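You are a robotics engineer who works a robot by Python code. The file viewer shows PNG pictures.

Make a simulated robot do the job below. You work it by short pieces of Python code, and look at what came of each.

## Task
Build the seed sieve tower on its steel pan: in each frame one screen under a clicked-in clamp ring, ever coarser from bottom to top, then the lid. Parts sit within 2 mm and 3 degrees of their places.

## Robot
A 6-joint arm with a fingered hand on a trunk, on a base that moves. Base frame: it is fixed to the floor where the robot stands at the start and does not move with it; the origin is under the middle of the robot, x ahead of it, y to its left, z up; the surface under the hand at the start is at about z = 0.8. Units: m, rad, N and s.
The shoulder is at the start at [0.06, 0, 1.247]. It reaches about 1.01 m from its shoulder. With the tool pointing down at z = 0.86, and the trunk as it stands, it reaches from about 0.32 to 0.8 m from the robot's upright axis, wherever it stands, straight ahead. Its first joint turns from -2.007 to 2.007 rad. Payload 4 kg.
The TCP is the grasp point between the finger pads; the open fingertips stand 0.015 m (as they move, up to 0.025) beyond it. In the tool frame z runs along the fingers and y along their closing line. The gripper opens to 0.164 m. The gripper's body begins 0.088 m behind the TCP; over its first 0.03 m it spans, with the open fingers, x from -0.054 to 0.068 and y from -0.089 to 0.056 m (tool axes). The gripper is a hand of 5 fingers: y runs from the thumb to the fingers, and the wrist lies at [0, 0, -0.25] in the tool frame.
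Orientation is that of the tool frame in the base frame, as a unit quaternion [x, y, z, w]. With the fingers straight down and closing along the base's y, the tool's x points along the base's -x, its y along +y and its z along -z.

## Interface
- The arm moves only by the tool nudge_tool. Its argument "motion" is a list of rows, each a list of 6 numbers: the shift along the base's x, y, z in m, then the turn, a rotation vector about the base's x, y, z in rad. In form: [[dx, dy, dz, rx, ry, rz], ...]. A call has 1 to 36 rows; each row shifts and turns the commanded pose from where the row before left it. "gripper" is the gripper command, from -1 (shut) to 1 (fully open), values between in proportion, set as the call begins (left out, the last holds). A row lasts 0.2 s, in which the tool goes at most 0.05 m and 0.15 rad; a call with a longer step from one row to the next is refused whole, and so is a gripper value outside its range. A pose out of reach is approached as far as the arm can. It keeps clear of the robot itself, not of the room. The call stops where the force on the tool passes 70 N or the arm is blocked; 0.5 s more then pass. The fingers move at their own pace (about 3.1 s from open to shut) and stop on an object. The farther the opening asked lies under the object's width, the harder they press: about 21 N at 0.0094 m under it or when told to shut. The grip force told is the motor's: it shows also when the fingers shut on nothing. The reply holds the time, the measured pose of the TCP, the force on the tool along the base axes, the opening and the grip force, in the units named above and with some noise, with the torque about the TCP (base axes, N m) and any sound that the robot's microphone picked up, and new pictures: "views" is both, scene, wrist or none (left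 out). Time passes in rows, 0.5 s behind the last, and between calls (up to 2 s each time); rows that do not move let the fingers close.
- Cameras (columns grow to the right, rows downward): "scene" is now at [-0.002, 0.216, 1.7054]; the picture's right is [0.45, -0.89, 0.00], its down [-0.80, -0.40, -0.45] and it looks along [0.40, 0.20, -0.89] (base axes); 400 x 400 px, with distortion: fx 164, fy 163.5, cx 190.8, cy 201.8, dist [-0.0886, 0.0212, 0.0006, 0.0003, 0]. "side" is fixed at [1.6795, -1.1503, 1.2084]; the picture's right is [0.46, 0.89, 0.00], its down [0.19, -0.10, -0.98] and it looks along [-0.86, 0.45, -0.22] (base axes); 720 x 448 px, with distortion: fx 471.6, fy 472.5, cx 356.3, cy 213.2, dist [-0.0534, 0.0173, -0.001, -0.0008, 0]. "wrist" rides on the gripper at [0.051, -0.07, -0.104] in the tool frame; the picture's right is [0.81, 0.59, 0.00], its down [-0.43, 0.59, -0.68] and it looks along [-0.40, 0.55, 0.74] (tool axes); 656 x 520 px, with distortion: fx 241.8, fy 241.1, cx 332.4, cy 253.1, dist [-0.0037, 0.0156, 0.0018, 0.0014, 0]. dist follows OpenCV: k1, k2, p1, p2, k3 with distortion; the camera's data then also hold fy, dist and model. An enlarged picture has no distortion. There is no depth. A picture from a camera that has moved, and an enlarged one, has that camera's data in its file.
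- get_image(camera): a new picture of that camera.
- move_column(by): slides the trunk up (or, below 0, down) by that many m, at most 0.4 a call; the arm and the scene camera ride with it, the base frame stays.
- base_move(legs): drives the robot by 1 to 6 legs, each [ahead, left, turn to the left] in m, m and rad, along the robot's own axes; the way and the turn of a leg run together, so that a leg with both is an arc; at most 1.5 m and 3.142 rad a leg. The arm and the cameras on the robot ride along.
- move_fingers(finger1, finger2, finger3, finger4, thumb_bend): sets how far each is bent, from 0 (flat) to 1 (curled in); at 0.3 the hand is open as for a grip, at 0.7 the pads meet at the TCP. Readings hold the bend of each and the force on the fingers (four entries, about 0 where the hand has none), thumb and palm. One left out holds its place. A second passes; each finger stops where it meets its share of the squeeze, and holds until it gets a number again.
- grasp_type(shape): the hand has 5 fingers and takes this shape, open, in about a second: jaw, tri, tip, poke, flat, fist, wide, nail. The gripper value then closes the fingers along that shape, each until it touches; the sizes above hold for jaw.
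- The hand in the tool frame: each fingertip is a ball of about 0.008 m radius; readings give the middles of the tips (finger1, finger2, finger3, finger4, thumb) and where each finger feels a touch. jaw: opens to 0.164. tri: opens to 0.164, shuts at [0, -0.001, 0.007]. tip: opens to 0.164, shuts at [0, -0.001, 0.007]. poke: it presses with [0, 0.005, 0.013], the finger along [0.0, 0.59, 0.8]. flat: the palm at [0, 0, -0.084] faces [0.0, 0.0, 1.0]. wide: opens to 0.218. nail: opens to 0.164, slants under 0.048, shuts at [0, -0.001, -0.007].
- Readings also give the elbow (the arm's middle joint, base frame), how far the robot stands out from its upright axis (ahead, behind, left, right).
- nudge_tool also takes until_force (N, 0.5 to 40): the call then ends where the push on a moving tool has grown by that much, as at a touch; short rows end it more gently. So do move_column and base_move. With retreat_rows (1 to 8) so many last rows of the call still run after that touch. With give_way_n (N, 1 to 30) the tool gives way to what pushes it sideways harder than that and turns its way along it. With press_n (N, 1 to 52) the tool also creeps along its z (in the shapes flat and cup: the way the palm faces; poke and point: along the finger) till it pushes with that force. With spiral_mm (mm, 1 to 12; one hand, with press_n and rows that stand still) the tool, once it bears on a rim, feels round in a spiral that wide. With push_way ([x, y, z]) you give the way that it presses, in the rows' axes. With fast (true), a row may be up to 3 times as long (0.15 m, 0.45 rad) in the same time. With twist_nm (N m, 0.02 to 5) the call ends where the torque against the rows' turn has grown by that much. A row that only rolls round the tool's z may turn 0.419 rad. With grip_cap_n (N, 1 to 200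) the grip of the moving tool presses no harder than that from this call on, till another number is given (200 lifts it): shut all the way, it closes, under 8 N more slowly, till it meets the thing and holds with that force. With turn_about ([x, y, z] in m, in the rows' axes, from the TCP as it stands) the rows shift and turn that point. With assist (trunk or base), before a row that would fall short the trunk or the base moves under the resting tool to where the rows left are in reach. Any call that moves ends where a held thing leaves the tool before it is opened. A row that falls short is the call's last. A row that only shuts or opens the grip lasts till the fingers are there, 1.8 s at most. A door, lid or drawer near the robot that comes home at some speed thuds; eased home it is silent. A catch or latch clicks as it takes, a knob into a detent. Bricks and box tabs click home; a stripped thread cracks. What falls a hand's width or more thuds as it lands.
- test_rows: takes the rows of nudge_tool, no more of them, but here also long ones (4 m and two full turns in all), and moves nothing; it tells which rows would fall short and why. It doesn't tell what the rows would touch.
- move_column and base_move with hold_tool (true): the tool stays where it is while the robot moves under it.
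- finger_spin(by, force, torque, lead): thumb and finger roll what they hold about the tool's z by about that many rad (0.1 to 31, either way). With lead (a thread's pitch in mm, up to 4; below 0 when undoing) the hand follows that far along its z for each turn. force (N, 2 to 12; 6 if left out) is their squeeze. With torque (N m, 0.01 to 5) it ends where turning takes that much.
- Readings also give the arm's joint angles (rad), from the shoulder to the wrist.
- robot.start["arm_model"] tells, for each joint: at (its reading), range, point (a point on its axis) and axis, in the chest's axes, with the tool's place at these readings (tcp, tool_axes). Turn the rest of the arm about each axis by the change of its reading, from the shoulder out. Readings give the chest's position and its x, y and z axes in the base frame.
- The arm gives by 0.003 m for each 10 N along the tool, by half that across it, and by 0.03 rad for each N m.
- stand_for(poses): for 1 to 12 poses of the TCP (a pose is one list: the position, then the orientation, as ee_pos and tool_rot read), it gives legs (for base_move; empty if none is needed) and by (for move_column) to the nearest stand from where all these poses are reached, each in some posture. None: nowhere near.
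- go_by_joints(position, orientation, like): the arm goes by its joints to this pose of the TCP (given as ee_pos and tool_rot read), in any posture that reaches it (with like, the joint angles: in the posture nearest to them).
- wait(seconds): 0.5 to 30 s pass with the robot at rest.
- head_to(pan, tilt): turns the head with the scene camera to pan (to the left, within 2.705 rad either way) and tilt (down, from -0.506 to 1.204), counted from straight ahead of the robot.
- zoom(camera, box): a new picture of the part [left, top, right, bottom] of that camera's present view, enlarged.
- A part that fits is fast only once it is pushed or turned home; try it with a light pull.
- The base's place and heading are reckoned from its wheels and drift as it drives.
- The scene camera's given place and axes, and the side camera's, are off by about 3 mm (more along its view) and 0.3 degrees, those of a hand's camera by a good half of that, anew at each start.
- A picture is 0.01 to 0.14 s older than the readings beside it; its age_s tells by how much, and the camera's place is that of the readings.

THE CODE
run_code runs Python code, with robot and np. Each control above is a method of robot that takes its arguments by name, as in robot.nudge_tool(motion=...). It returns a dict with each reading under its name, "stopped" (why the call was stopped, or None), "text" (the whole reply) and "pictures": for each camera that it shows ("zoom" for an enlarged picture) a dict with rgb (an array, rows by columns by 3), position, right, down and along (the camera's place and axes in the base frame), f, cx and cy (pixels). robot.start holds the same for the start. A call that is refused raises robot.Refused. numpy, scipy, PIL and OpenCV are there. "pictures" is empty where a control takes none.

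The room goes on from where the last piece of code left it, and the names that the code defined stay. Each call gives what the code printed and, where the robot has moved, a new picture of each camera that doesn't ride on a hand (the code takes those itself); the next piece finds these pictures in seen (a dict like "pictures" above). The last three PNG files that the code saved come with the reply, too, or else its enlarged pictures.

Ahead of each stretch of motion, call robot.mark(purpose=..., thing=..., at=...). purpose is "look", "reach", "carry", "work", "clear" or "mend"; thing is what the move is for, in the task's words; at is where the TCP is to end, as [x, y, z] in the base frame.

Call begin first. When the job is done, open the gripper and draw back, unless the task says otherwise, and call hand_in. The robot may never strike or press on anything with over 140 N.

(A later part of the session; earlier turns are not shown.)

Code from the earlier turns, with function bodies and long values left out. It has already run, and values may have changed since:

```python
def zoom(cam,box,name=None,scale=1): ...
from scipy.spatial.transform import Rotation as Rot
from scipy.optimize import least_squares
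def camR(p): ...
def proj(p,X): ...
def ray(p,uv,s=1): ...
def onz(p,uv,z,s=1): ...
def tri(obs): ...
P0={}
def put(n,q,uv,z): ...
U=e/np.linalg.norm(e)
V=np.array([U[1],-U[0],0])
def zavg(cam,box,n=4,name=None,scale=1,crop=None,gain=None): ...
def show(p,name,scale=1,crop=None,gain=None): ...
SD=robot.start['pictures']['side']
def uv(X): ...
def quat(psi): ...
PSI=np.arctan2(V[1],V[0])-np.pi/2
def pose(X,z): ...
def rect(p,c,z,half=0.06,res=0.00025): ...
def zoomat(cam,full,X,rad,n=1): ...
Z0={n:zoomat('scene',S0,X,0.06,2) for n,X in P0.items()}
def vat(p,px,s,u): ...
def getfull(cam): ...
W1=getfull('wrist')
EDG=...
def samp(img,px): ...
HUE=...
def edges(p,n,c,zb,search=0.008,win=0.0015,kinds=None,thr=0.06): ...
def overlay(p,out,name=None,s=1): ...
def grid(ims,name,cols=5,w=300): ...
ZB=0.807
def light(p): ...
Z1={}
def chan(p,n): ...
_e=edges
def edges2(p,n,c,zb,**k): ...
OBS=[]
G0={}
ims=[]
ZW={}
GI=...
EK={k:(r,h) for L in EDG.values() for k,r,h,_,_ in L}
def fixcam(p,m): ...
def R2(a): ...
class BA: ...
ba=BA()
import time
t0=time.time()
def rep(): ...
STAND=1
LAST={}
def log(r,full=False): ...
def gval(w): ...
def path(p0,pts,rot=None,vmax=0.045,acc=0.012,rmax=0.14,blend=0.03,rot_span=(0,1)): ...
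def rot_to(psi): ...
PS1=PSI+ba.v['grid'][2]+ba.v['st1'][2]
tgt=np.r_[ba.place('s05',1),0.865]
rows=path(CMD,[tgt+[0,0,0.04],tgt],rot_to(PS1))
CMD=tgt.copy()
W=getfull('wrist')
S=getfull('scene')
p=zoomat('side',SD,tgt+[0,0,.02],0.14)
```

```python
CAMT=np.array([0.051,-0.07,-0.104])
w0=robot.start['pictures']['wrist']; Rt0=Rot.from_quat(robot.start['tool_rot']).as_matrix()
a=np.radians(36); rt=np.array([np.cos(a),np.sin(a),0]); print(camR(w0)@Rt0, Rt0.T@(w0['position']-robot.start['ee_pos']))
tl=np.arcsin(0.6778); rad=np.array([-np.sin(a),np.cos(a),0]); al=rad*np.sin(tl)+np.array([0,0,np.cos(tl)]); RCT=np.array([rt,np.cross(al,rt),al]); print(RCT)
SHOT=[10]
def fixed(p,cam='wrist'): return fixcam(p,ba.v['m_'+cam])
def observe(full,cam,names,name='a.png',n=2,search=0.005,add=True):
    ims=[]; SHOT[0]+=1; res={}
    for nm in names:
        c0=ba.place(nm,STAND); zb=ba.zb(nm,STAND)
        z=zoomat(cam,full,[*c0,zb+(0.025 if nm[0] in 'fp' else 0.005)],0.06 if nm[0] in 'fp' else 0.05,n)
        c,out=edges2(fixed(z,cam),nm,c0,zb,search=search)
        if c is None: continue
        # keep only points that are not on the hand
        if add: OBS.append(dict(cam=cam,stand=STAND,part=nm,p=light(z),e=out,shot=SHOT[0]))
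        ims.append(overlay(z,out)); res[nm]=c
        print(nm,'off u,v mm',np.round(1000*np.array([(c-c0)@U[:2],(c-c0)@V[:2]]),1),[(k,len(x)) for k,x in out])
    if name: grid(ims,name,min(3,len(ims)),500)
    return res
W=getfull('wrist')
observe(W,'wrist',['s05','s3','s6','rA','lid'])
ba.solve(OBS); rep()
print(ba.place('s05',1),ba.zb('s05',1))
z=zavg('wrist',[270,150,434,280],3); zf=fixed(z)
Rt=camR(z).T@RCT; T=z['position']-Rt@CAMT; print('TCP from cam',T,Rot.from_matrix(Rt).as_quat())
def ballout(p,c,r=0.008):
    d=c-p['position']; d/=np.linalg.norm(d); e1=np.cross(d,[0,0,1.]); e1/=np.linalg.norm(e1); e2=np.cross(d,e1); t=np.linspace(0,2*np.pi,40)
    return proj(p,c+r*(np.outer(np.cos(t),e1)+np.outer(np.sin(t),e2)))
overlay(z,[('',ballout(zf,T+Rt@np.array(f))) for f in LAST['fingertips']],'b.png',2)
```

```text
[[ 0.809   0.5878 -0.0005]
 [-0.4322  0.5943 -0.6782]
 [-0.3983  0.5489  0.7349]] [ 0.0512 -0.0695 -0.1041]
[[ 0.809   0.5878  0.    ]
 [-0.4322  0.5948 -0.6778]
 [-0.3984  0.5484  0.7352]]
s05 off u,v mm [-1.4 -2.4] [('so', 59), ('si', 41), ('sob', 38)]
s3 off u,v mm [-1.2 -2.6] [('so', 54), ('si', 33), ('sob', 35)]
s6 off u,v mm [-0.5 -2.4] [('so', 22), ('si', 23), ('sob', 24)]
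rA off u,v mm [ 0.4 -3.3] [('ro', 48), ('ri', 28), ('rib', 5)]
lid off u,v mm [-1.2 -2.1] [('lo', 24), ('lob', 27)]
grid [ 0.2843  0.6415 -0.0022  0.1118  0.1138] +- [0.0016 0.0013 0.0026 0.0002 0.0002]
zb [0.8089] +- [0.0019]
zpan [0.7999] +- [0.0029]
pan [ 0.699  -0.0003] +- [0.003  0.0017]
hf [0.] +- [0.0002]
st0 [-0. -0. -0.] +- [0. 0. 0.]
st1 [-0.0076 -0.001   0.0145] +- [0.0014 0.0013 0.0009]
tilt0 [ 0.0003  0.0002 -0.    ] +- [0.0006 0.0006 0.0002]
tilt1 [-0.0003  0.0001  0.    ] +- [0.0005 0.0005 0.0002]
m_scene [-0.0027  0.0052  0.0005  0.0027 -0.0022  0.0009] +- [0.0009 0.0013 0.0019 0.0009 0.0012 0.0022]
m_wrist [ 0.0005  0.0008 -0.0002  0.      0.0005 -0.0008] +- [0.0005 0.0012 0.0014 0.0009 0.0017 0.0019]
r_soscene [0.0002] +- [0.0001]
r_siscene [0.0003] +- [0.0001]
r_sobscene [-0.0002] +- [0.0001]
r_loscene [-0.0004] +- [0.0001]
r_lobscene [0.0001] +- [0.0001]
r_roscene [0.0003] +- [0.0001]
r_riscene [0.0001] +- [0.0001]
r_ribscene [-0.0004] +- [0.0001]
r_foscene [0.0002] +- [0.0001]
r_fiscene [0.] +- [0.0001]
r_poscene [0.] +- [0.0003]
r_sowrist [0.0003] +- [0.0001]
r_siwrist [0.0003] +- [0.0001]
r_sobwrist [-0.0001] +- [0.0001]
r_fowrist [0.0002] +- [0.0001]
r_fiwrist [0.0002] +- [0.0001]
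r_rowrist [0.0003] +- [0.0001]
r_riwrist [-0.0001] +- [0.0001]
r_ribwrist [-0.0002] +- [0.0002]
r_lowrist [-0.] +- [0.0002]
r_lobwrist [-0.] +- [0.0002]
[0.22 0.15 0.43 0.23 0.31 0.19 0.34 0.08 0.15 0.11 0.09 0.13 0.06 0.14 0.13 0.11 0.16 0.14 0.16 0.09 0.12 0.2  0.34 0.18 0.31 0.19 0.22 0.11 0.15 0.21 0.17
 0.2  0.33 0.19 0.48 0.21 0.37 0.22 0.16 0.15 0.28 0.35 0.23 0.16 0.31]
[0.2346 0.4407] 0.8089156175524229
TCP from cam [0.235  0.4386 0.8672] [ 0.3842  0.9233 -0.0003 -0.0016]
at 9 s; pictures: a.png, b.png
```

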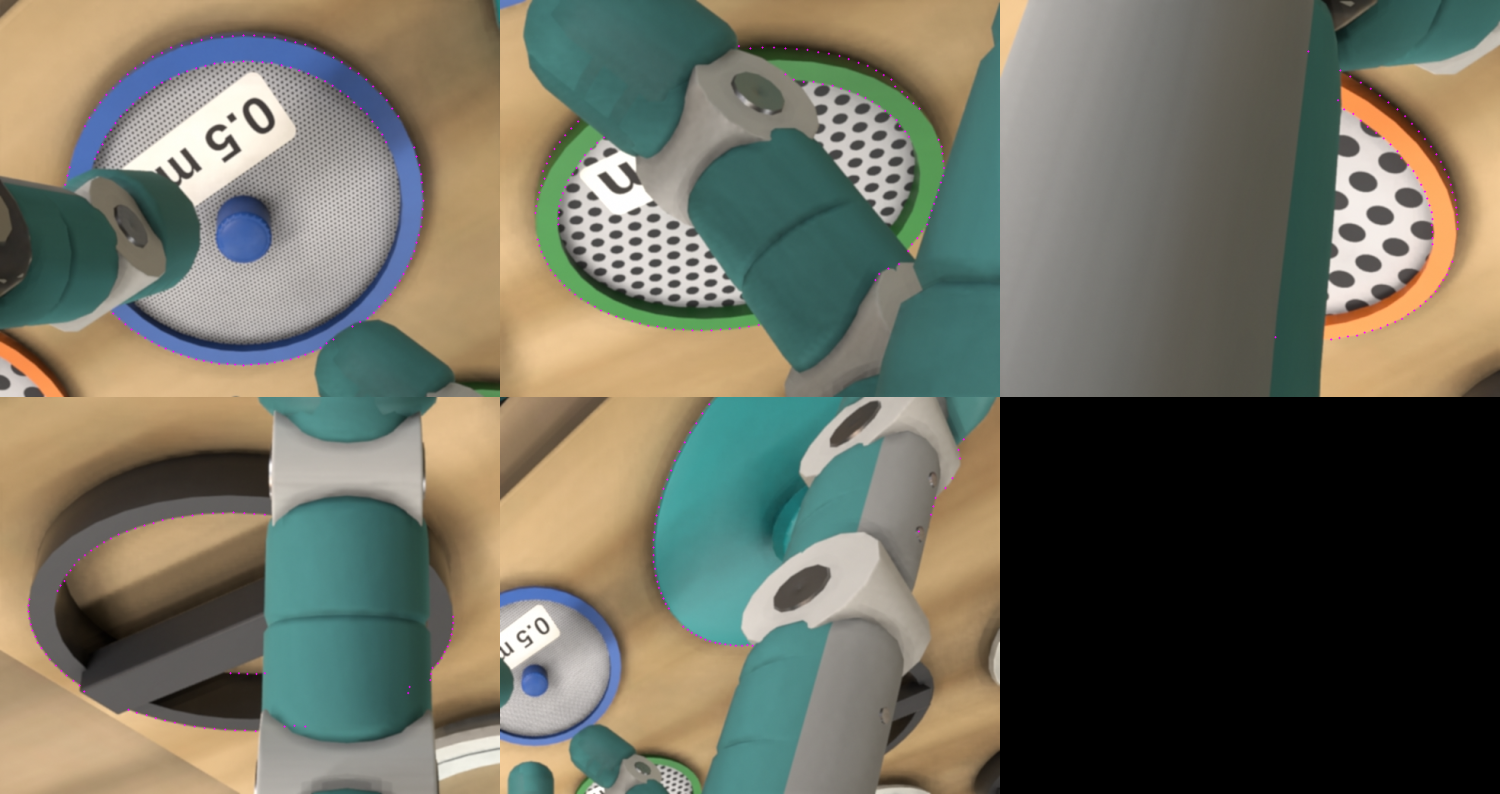

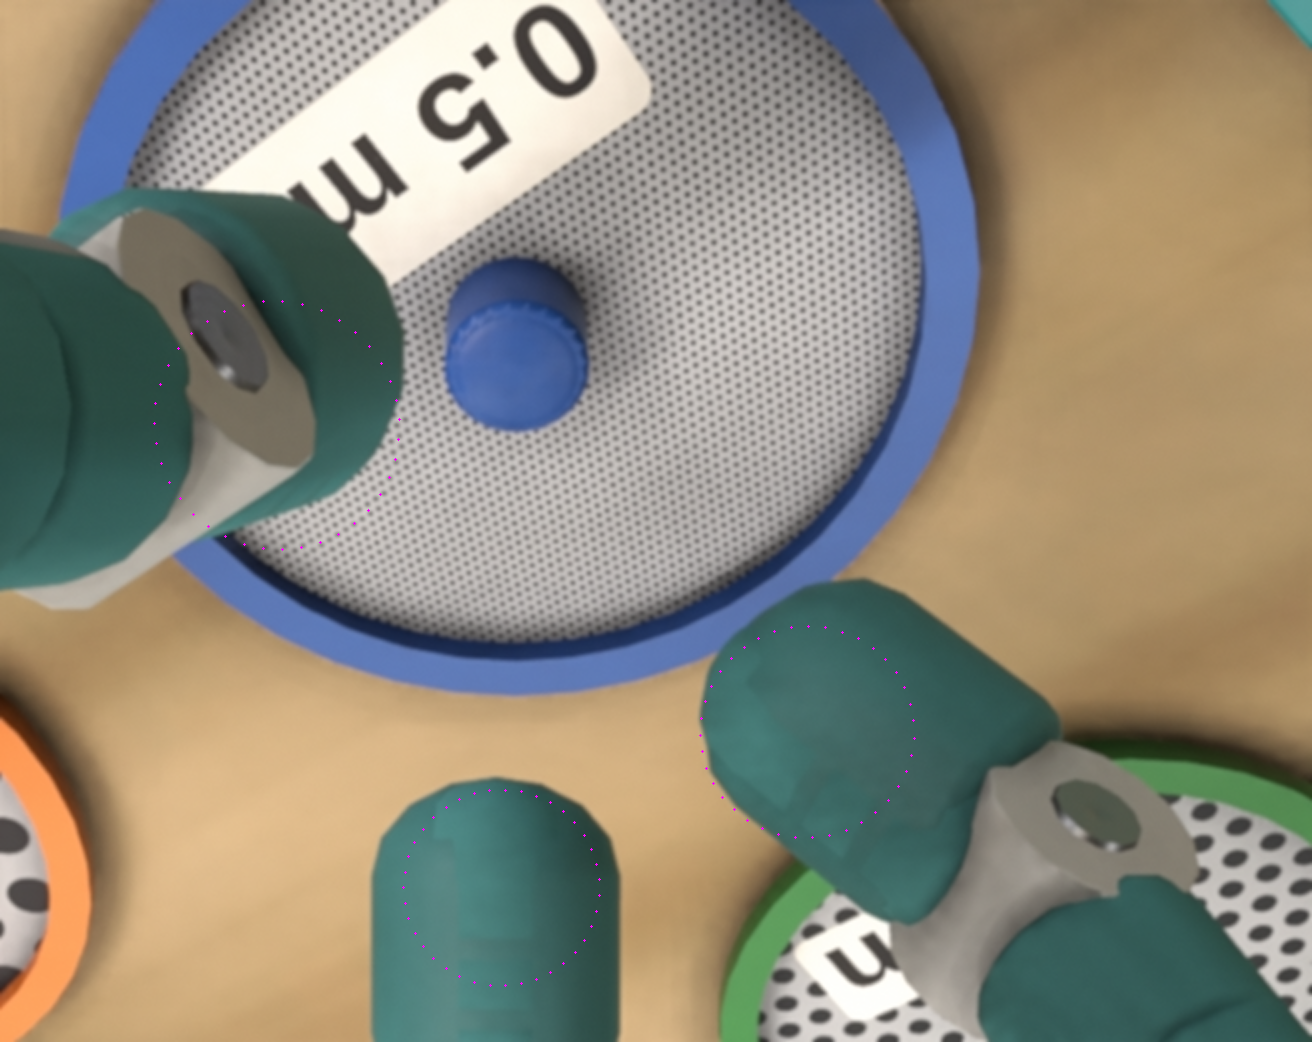

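```python
def tcp_of(p):
    Rt=camR(p).T@RCT; return p['position']-Rt@CAMT,Rt
Ts=[tcp_of(zoom('wrist',[270,150,434,280])) for i in range(10)]
print(np.array([t[0] for t in Ts]).mean(0),np.array([t[0] for t in Ts]).std(0)); rv=np.array([(Rot.from_matrix(t[1])*Rot.from_quat(quat(PS1)).inv()).as_rotvec() for t in Ts]); print(rv.mean(0),rv.std(0))
now=np.array([t[0] for t in Ts]).mean(0)
d=ba.place('s05',1)-now[:2]
rows=[[float(d[0]),float(d[1]),-0.005,0,0,0]]+[[0,0,-0.005,0,0,0]]*6+[[0,0,-0.002,0,0,0]]*5
log(robot.nudge_tool(motion=rows,until_force=2.5),True)
z=zavg('wrist',[250,170,414,300],2,'a.png',2)
p=zoomat('side',SD,np.r_[ba.place('s05',1),0.83],0.07); show(p,'b.png',2)
```

```text
[0.235  0.4386 0.8672] [0. 0. 0.]
[ 0.0007  0.0031 -0.004 ] [0. 0. 0.]
t: 12.2
ee_pos: [0.2343, 0.4424, 0.8256]
tool_rot: [0.384, 0.924, -0.001, 0.0]
force: [0.8, 0.3, 0.3]
ft_torque: [0.01, 0.01, -0.01]
grip_width: 0.0336
grip_force: 0.1
shape: tri
bend: [0.0, 0.62, 0.62, 0.0, 0.62]
finger forces: [0.1, 0.1, 0.0, 0.0, 0.1, 0.0]
fingertips: [[0.1105, -0.0367, -0.0094], [0.0147, 0.02, 0.0075], [-0.0138, 0.0199, 0.0077], [-0.1107, -0.0357, -0.0087], [0.0001, -0.0242, 0.0063]]
joint angles: [0.353, 0.784, 0.0, 2.19, 0.005, 0.168, -0.356]
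elbow: [0.1402, 0.3961, 1.4696]
joints allow a turn about the tool's z of: [3.316, -2.618]
trunk travel left (down, up): [-0.775, 0.215]
robot x, y, heading: [-0.1553, 0.2421, 0.783]
stands out: [0.48, 0.335, 0.321, 0.319]
chest position: [-0.1548, 0.2406, 1.2462]
chest axes: [[0.7077, 0.7065, -0.0014], [-0.7065, 0.7077, -0.0002], [0.0008, 0.0011, 1.0]]
head pan, tilt: [0.463, 1.107]
stopped in row 11: the force on the tool changed by as much as was asked; the commanded pose now lies on the row's line, as far along as the tool got
at 12 s; pictures: scene, side, a.png, b.png
```

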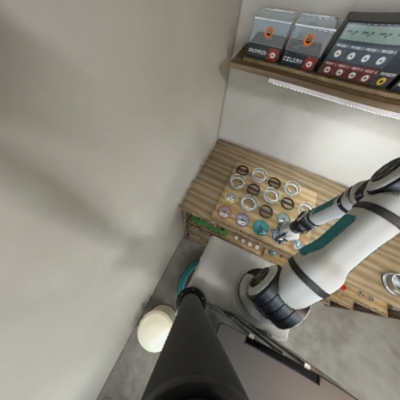

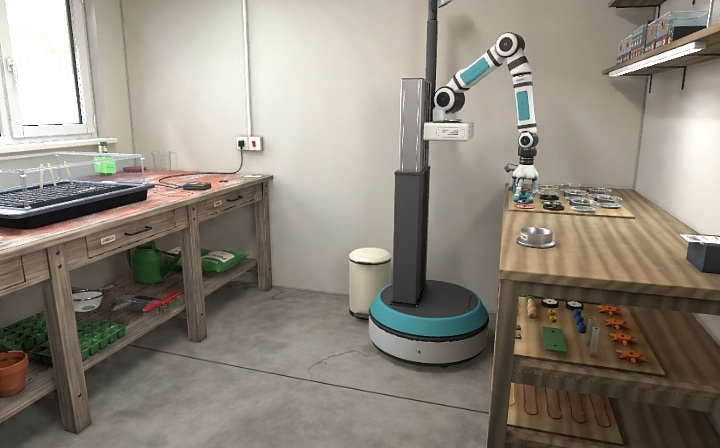

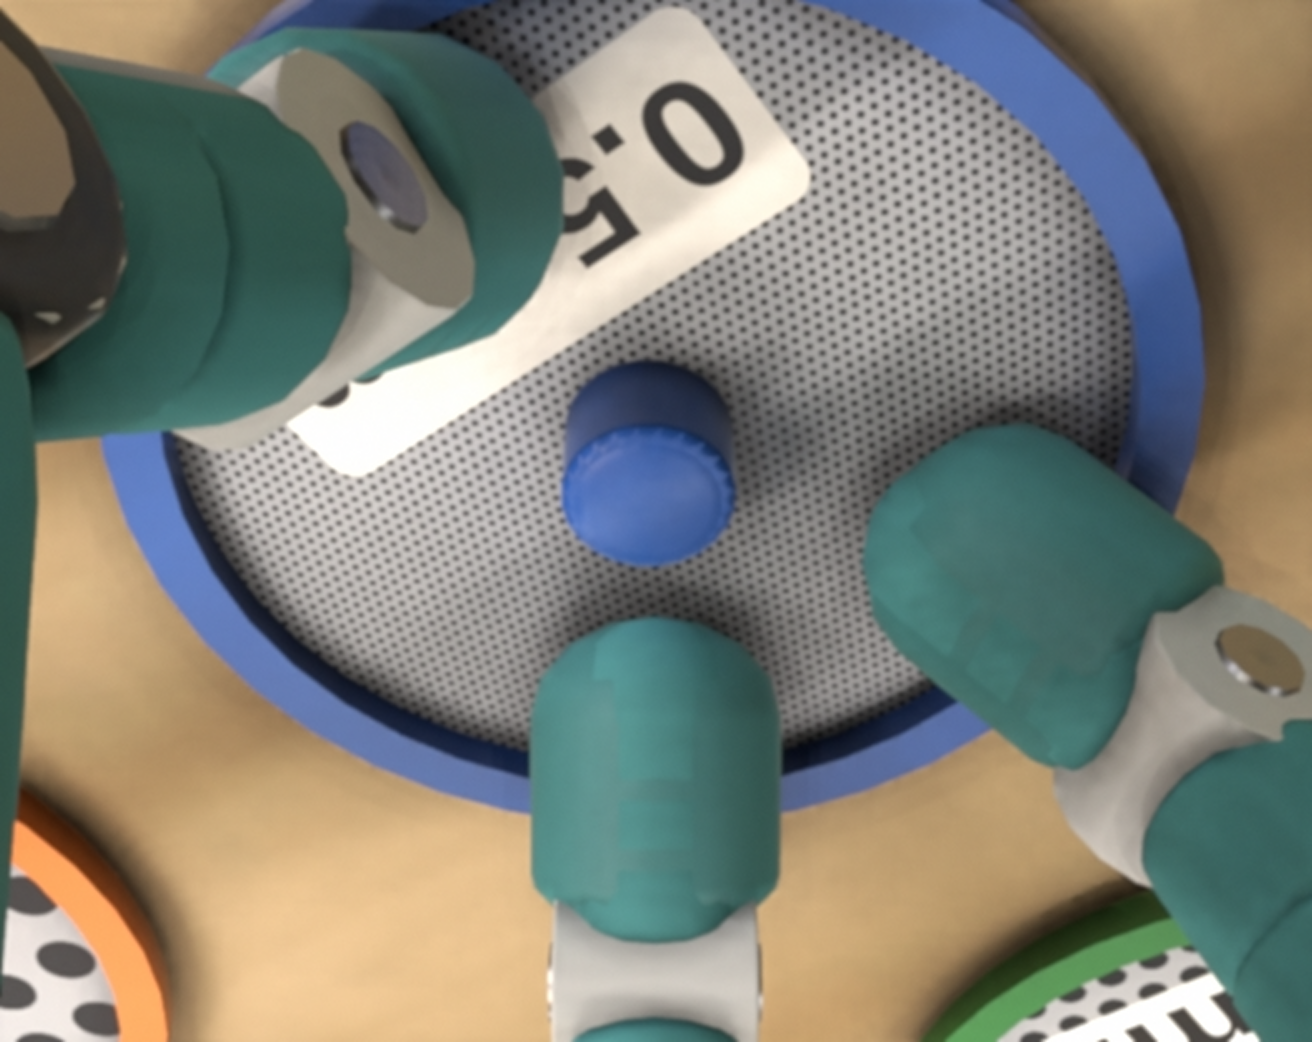

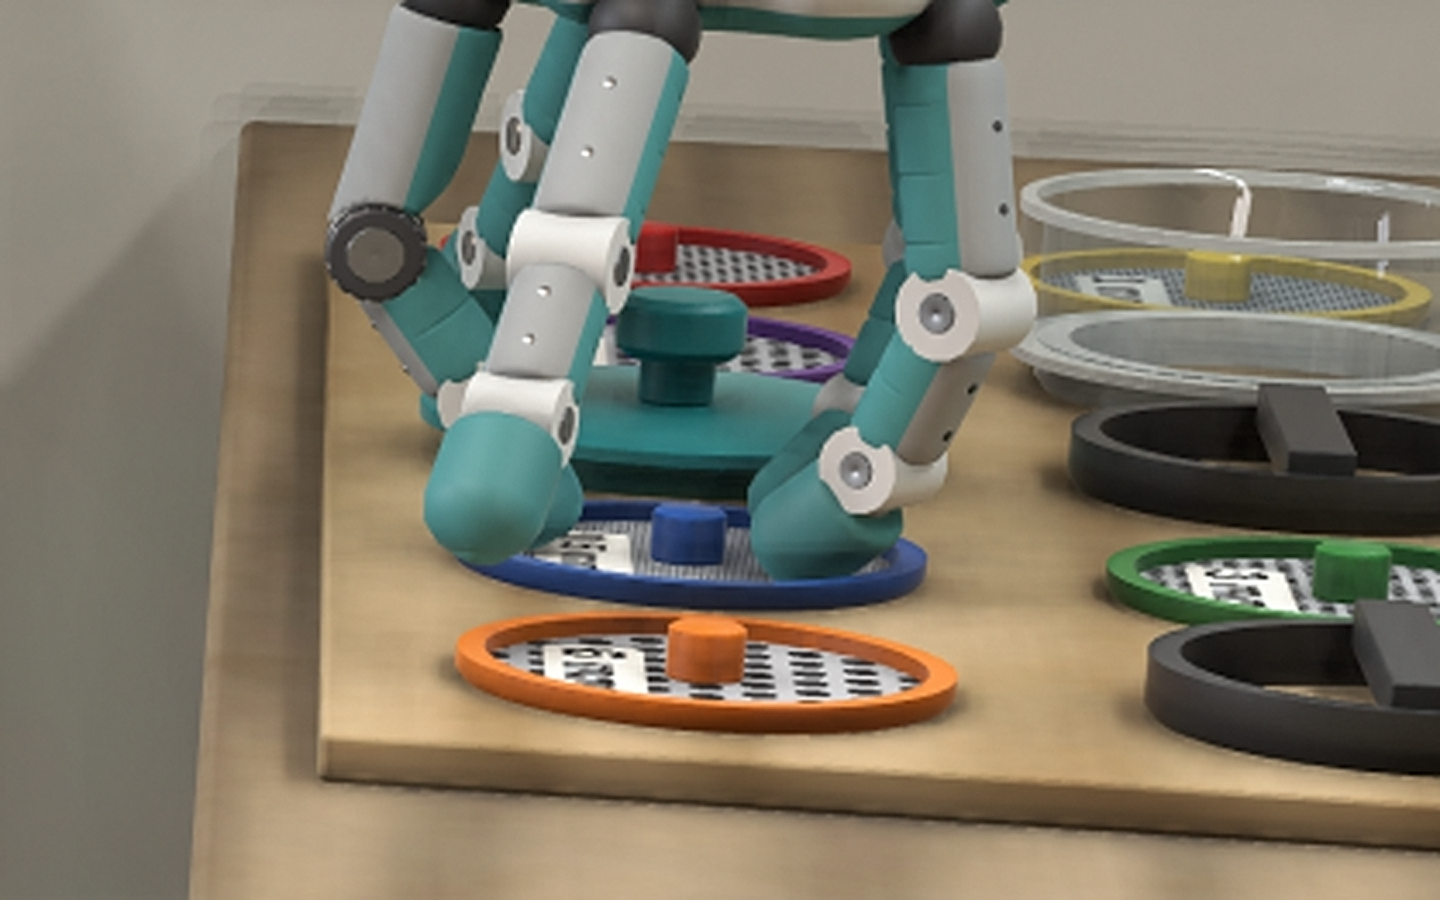

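```python
def toolcam(p):
    q=dict(p); q['position']=CAMT.copy(); q['right'],q['down'],q['along']=RCT
    q=fixcam(q,ba.v['m_wrist'])
    # express in a frame with the tool's origin and the nominal world axes
    Rn=Rot.from_quat(quat(PSI)).as_matrix()
    for k in('position','right','down','along'): q[k]=Rn@q[k]
    return q
def inhand(nm,zb0,c0=(0,0),name=None,n=2,free_tilt=True,search=0.005,z=None):
    """pose of the held part relative to the TCP (world-like axes): centre of its bottom, tilt"""
    if z is None: z=zavg('wrist',[222,140,442,314],n)
    q=toolcam(z); x=np.array([c0[0],c0[1],zb0,0,0.])
    for it in range(2):
        c,out=edges2(q,nm,x[:2],x[2],search=search if it==0 else 0.001,win=0.002); x[:2]=c
        def f(x):
            R=Rot.from_rotvec([x[3],x[4],0]).as_matrix(); res=[]
            for key,px in out:
                r,h=EK[key]; r+=ba.v.get('r_'+key+'wrist',[0])[0]
                d=ray(q,px)@R; o=(q['position']-x[:3])@R; t=(h-o[2])/d[:,2]; X=o+d*t[:,None]
                res.append((np.hypot(X[:,0],X[:,1])-r)/0.0002)
            res.append([(x[2]-zb0)/0.002,x[3]/(0.03 if free_tilt else 1e-4),x[4]/(0.03 if free_tilt else 1e-4)])
            return np.concatenate(res)
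        s=least_squares(f,x,loss='cauchy',x_scale=[.001,.001,.001,.01,.01]); x=s.x
    if name: overlay(z,out,name,2)
    print(nm,'in hand: u,v,z mm',np.round(1000*np.array([x[:2]@U[:2],x[:2]@V[:2],x[2]]),1),'tilt deg about u,v',np.round(np.degrees([x[3:]@U[:2],x[3:]@V[:2]]),1),'med res',round(np.median(np.abs(s.fun)),2))
    return x
x=inhand('s05',-0.0165)
log(robot.nudge_tool(motion=[[0]*6]*3,gripper=-1,grip_cap_n=10),True)
x=inhand('s05',-0.0165,name='a.png')
p=zoomat('side',SD,np.r_[ba.place('s05',1),0.83],0.07); show(p,'b.png',2)
```

```text
s05 in hand: u,v,z mm [ -1.2   1.  -18.7] tilt deg about u,v [-0.2 -0.3] med res 0.32
t: 14.1
ee_pos: [0.2352, 0.4428, 0.8268]
tool_rot: [0.384, 0.924, -0.001, 0.0]
force: [0.3, 0.7, 2.2]
mean force: [0.36, 0.09, 1.3]
ft_torque: [0.02, -0.01, -0.03]
grip_width: 0.0064
grip_force: 7.8
shape: tri
bend: [0.16, 0.68, 0.67, 0.14, 0.68]
finger forces: [0.2, 3.8, 7.2, 0.0, 7.5, 0.1]
fingertips: [[0.1023, -0.0326, -0.001], [0.0076, 0.0094, 0.0073], [-0.0077, 0.0093, 0.0068], [-0.1034, -0.0349, -0.0025], [-0.0001, -0.012, 0.0068]]
touch: [-, [0.0031, 0.0049, 0.0059], [-0.0047, 0.007, 0.0089], -, [-0.0004, -0.0057, 0.0083]]
joint angles: [0.353, 0.782, 0.0, 2.192, 0.005, 0.168, -0.354]
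elbow: [0.1381, 0.3999, 1.4696]
joints allow a turn about the tool's z of: [3.316, -2.618]
trunk travel left (down, up): [-0.775, 0.215]
robot x, y, heading: [-0.1553, 0.2421, 0.781]
stands out: [0.476, 0.335, 0.321, 0.319]
chest position: [-0.1549, 0.2406, 1.2463]
chest axes: [[0.7077, 0.7065, -0.0013], [-0.7065, 0.7077, -0.0003], [0.0007, 0.0011, 1.0]]
head pan, tilt: [0.463, 1.107]
s05 in hand: u,v,z mm [ -0.5  -0.8 -19.1] tilt deg about u,v [-0.1 -0.2] med res 0.3
at 14 s; pictures: scene, side, a.png, b.png
```

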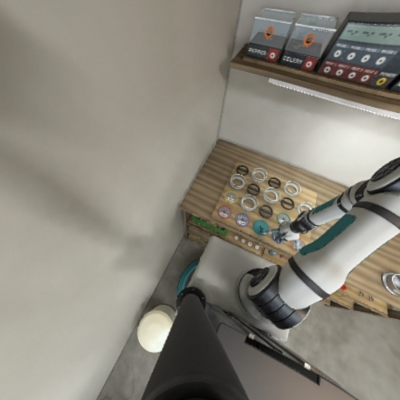

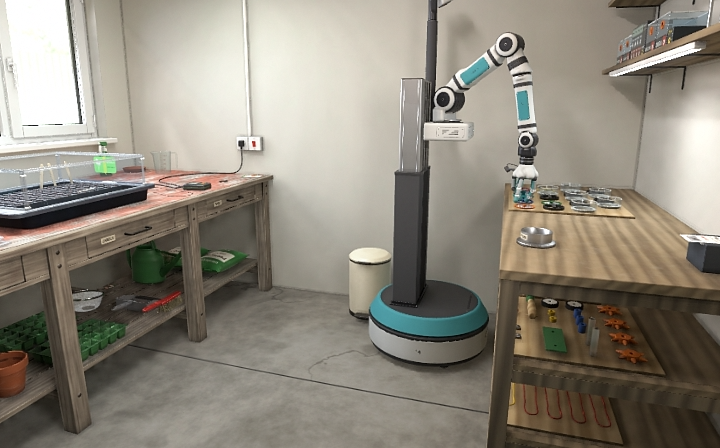

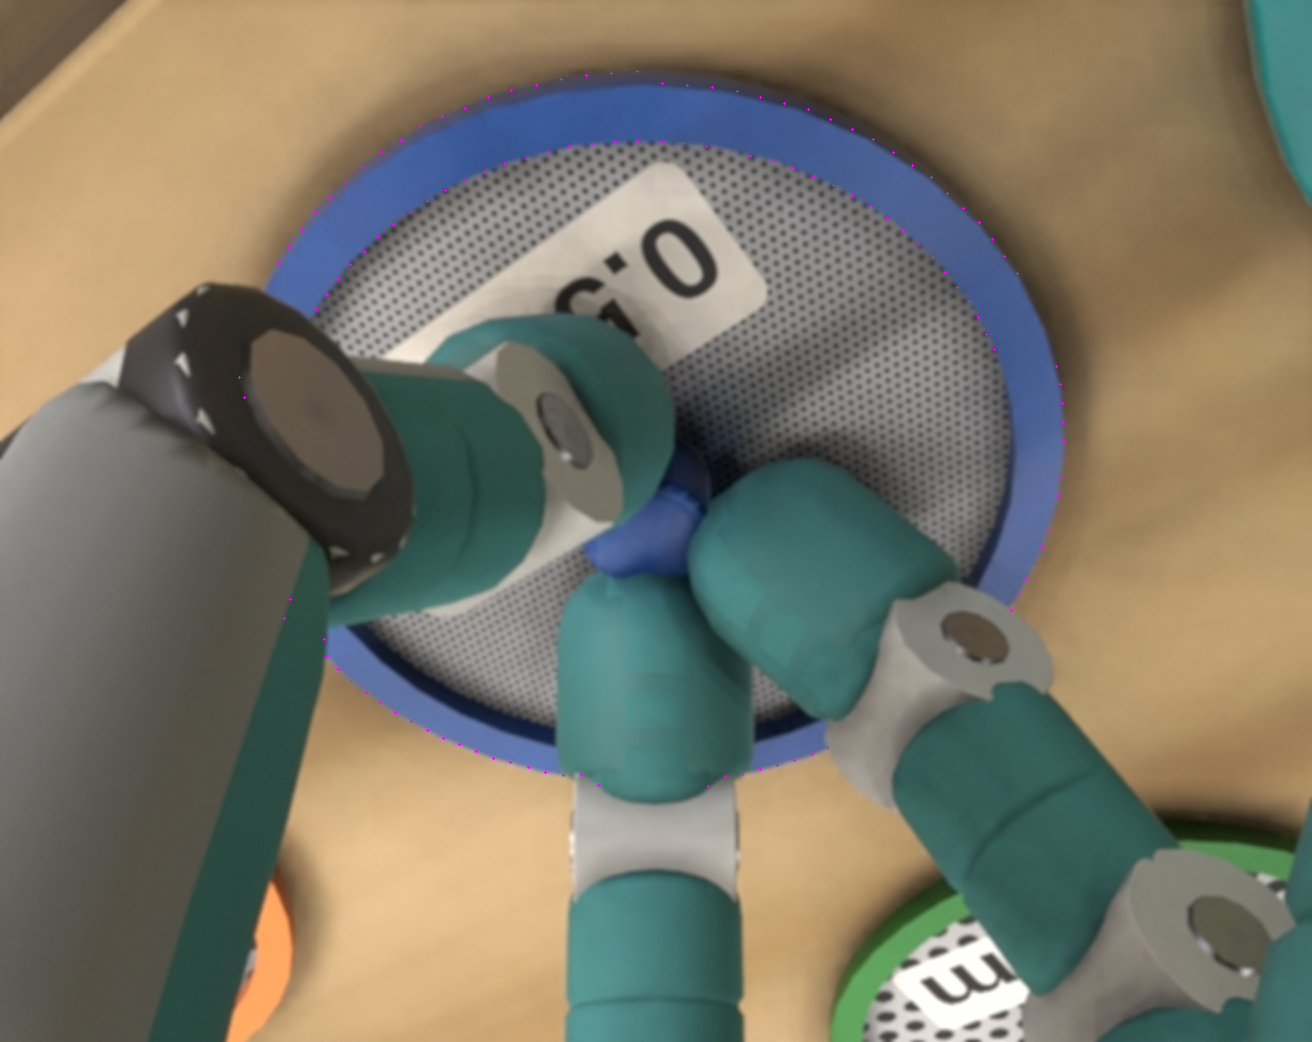

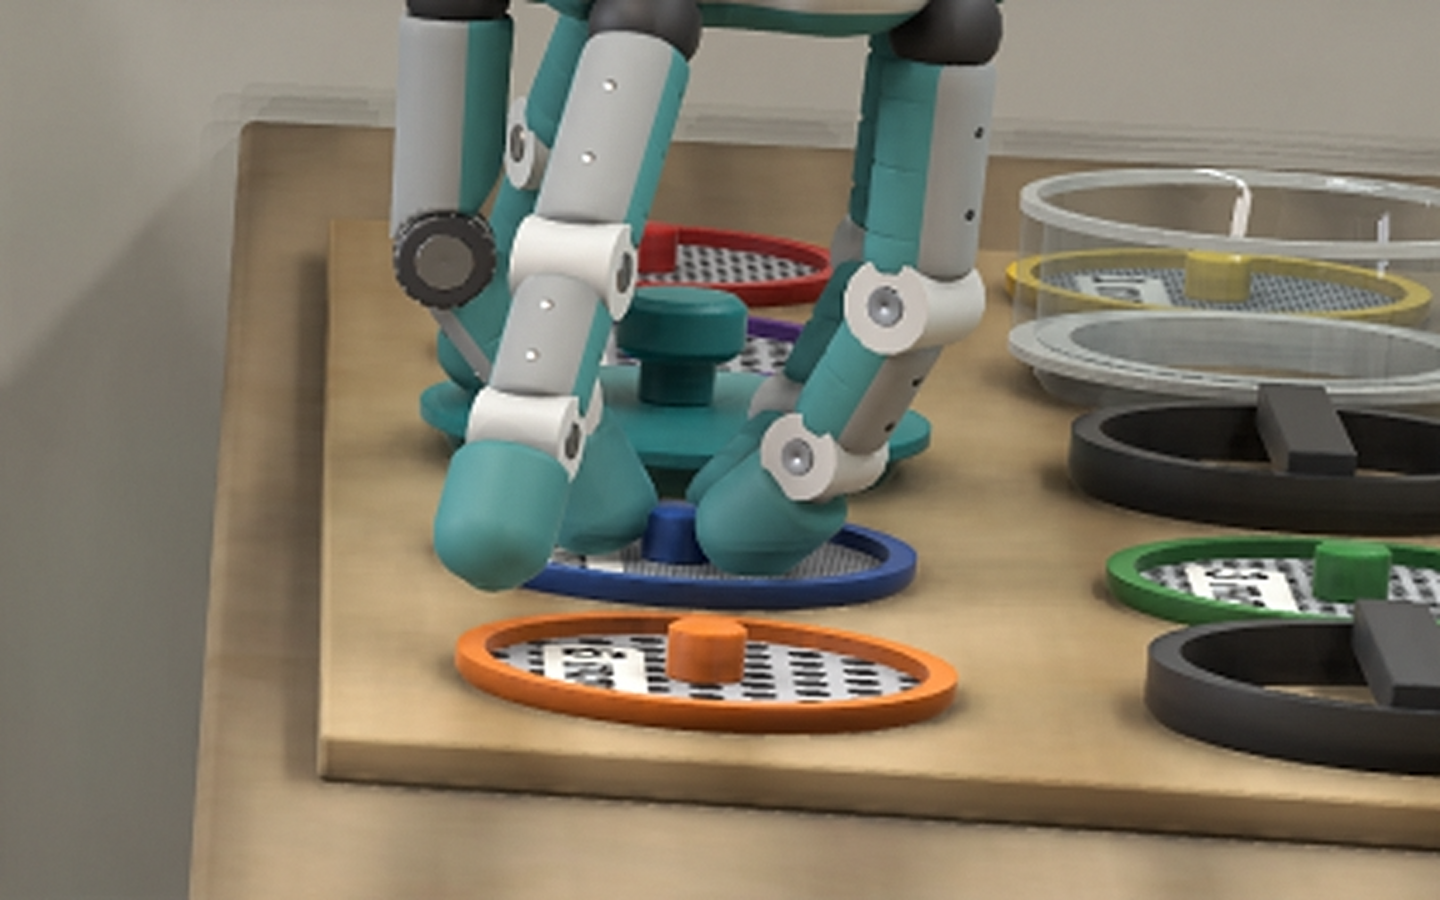

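```python
ba.mu['zb'][:]=0.8078; ba.sig['zb'][:]=0.0005; ba.solve(OBS); print(ba.v['zb'],ba.v['m_wrist'],ba.v['grid'])
ZB=0.8078
def mark(purpose,thing,at): robot.mark(purpose=purpose,thing=thing,at=[round(float(a),4) for a in at])
now=np.array(LAST['ee_pos'])
tgt=np.r_[ba.place('fE',1)-x[:2],ZB+0.038+0.012+0.019]
mark('carry','0.5 mm screen',[*tgt[:2],ZB+0.029])
rows=path(now,[[*now[:2],0.895],[*tgt[:2],0.895],tgt],acc=0.008,vmax=0.04,blend=0.025)
print(len(rows),robot.test_rows(motion=rows)['text'].split('\n')[0])
log(robot.nudge_tool(motion=rows),True); print(tgt)
x=inhand('s05',-0.019,name='a.png')
W=getfull('wrist'); show(W,'b.png',1.6)
p=zoomat('side',SD,tgt-[0,0,.03],0.07); show(p,'c.png',2)
```

```text
[0.8079] [ 0.0005  0.0003  0.0005 -0.0001  0.0005 -0.0008] [ 0.2843  0.6417 -0.0022  0.1118  0.1138]
16 every row is in reach
t: 18.4
ee_pos: [0.3168, 0.8416, 0.8762]
tool_rot: [0.384, 0.924, -0.001, 0.0]
force: [0.0, -0.1, -0.2]
ft_torque: [-0.03, 0.05, -0.02]
grip_width: 0.0065
grip_force: 10.1
shape: tri
bend: [0.27, 0.69, 0.67, 0.27, 0.68]
finger forces: [0.1, 4.9, 6.7, 0.0, 8.8, 0.1]
fingertips: [[0.0899, -0.0295, 0.0047], [0.0062, 0.0093, 0.0069], [-0.0077, 0.0093, 0.0068], [-0.0891, -0.0288, 0.0051], [-0.0001, -0.012, 0.0068]]
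touch: [-, [0.0021, 0.0049, 0.0078], [-0.0043, 0.0056, 0.0087], -, [-0.0013, -0.0066, 0.0081]]
joint angles: [-0.131, 1.244, 0.0, 0.923, 0.002, 0.972, 0.131]
elbow: [0.0987, 0.5569, 1.3231]
joints allow a turn about the tool's z of: [2.793, -3.142]
trunk travel left (down, up): [-0.775, 0.215]
robot x, y, heading: [-0.1553, 0.2421, 0.783]
stands out: [0.815, 0.335, 0.321, 0.319]
chest position: [-0.1545, 0.2417, 1.2466]
chest axes: [[0.7077, 0.7065, -0.0025], [-0.7065, 0.7077, -0.0012], [0.0009, 0.0026, 1.0]]
head pan, tilt: [0.463, 1.107]
[0.3179 0.8408 0.8768]
s05 in hand: u,v,z mm [ -1.   -0.5 -20.9] tilt deg about u,v [-0.4  1. ] med res 0.47
at 18 s; pictures: scene, side, a.png, b.png, c.png
```

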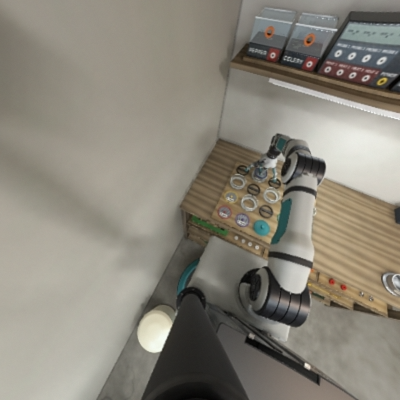

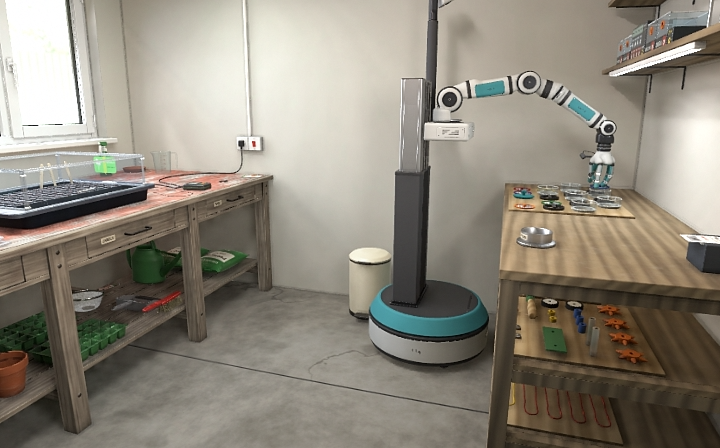

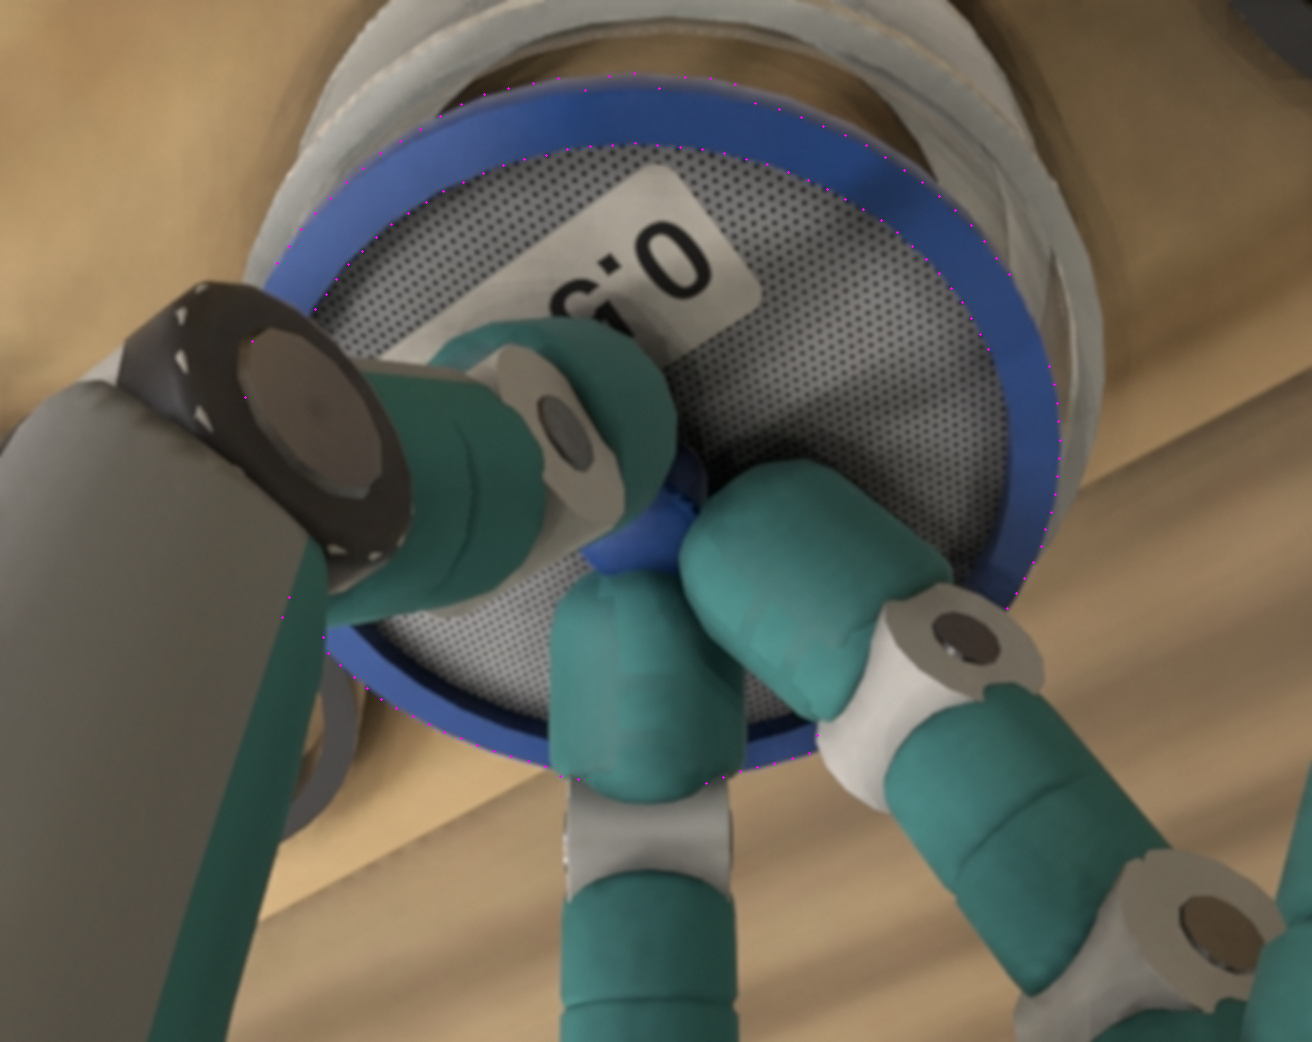

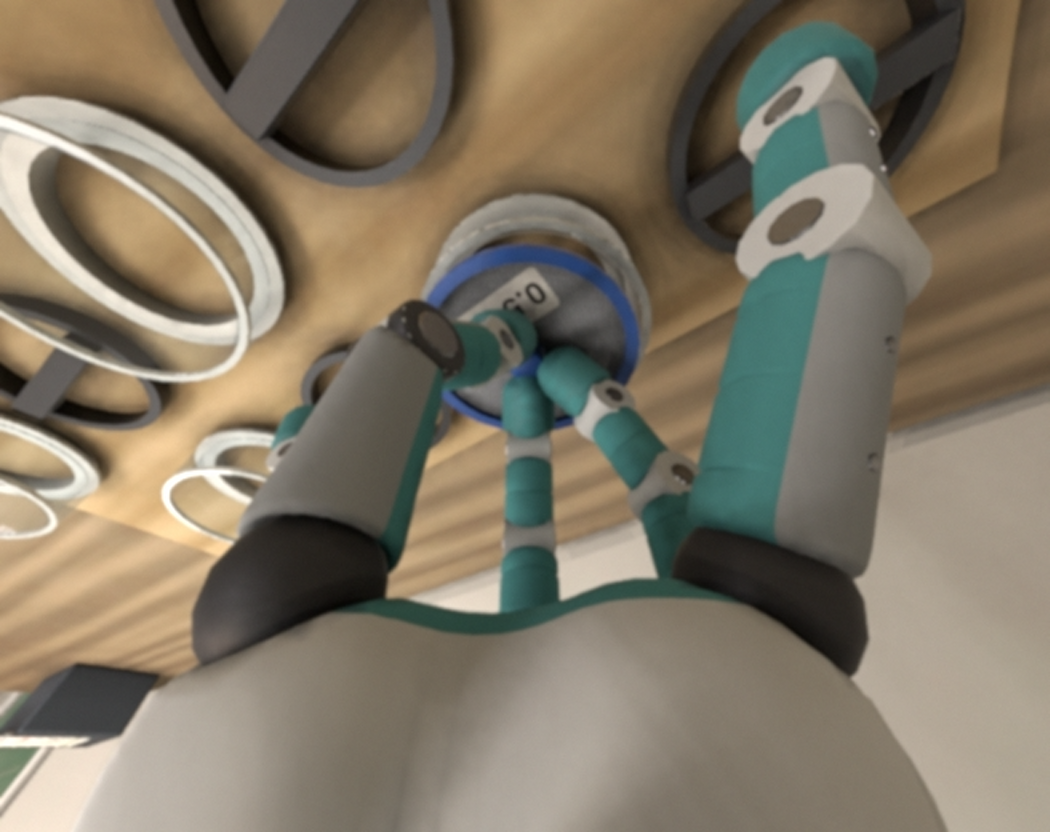

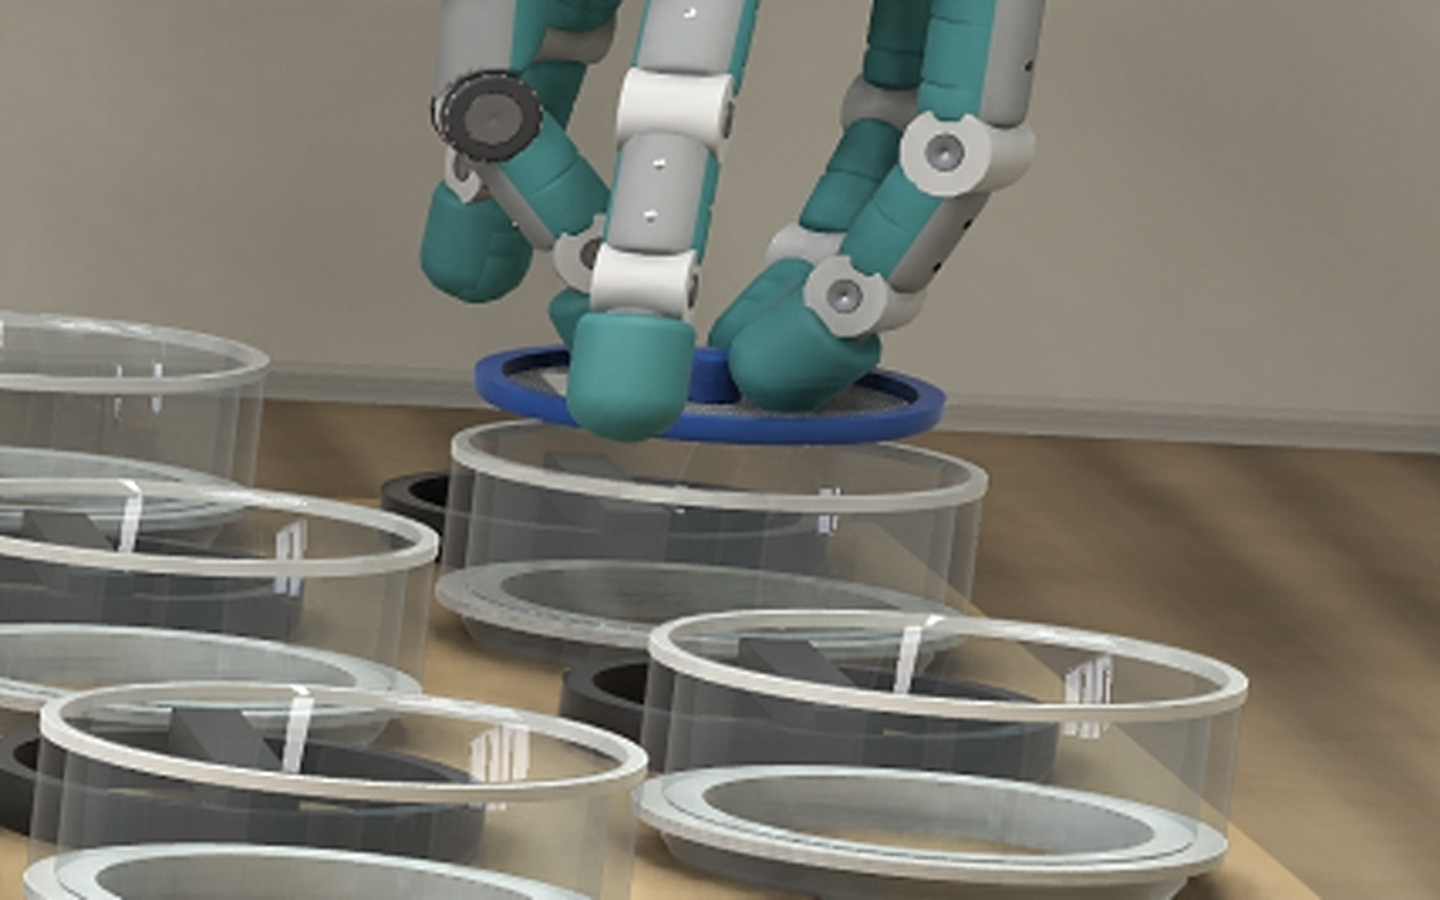

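```python
EDG['f']=[('fo',.047,.038,'far',1),('fi',.044,.038,'near',-1),('ffb',.047,.008,'near',1)]
EK={k:(r,h) for L in EDG.values() for k,r,h,_,_ in L}
res=observe(W,'wrist',['fE','rF','rD','fC','rE','fB'])
T,Rt=tcp_of(W); print('TCP',T,(Rot.from_matrix(Rt)*Rot.from_quat(quat(PS1)).inv()).as_rotvec())
ba.solve(OBS); print(ba.v['zb'],ba.v['m_wrist'],ba.v['grid'],ba.rms[-6:])
print('frame',ba.place('fE',1),res['fE'],'screen',T[:2]+x[:2])
d=ba.place('fE',1)-T[:2]-x[:2]; print('d uv',d@U[:2],d@V[:2])
```

```text
fE off u,v mm [2.6 1.1] [('fo', 32), ('fi', 37), ('ffb', 36)]
rF off u,v mm [1.4 1.4] [('ro', 33), ('ri', 22), ('rib', 8)]
rD off u,v mm [2.6 2.1] [('ro', 42), ('ri', 21), ('rib', 12)]
fC off u,v mm [3.6 2.1] [('fo', 35), ('fi', 43), ('ffb', 47)]
rE off u,v mm [4.  1.1] [('ro', 26), ('ri', 17), ('rib', 19)]
fB off u,v mm [5.7 0.9] [('fo', 32), ('fi', 26), ('ffb', 23)]
TCP [0.3159 0.8412 0.8753] [-0.0008  0.0021 -0.0026]
[0.8077] [ 0.0001  0.0017  0.0001 -0.0001 -0.0003  0.0006] [ 0.2838  0.6442 -0.0007  0.1123  0.1143] [np.float64(0.2381573614713442), np.float64(0.22448306092276915), np.float64(0.15892046572814172), np.float64(0.3200643815704429), np.float64(0.2734607613261655), np.float64(0.1793143237736353)]
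frame [0.3187 0.8422] [0.3166 0.8426] screen [0.3162 0.8401]
d uv -0.0002971154783547827 0.003274719455949531
at 18 s; pictures: a.png
```

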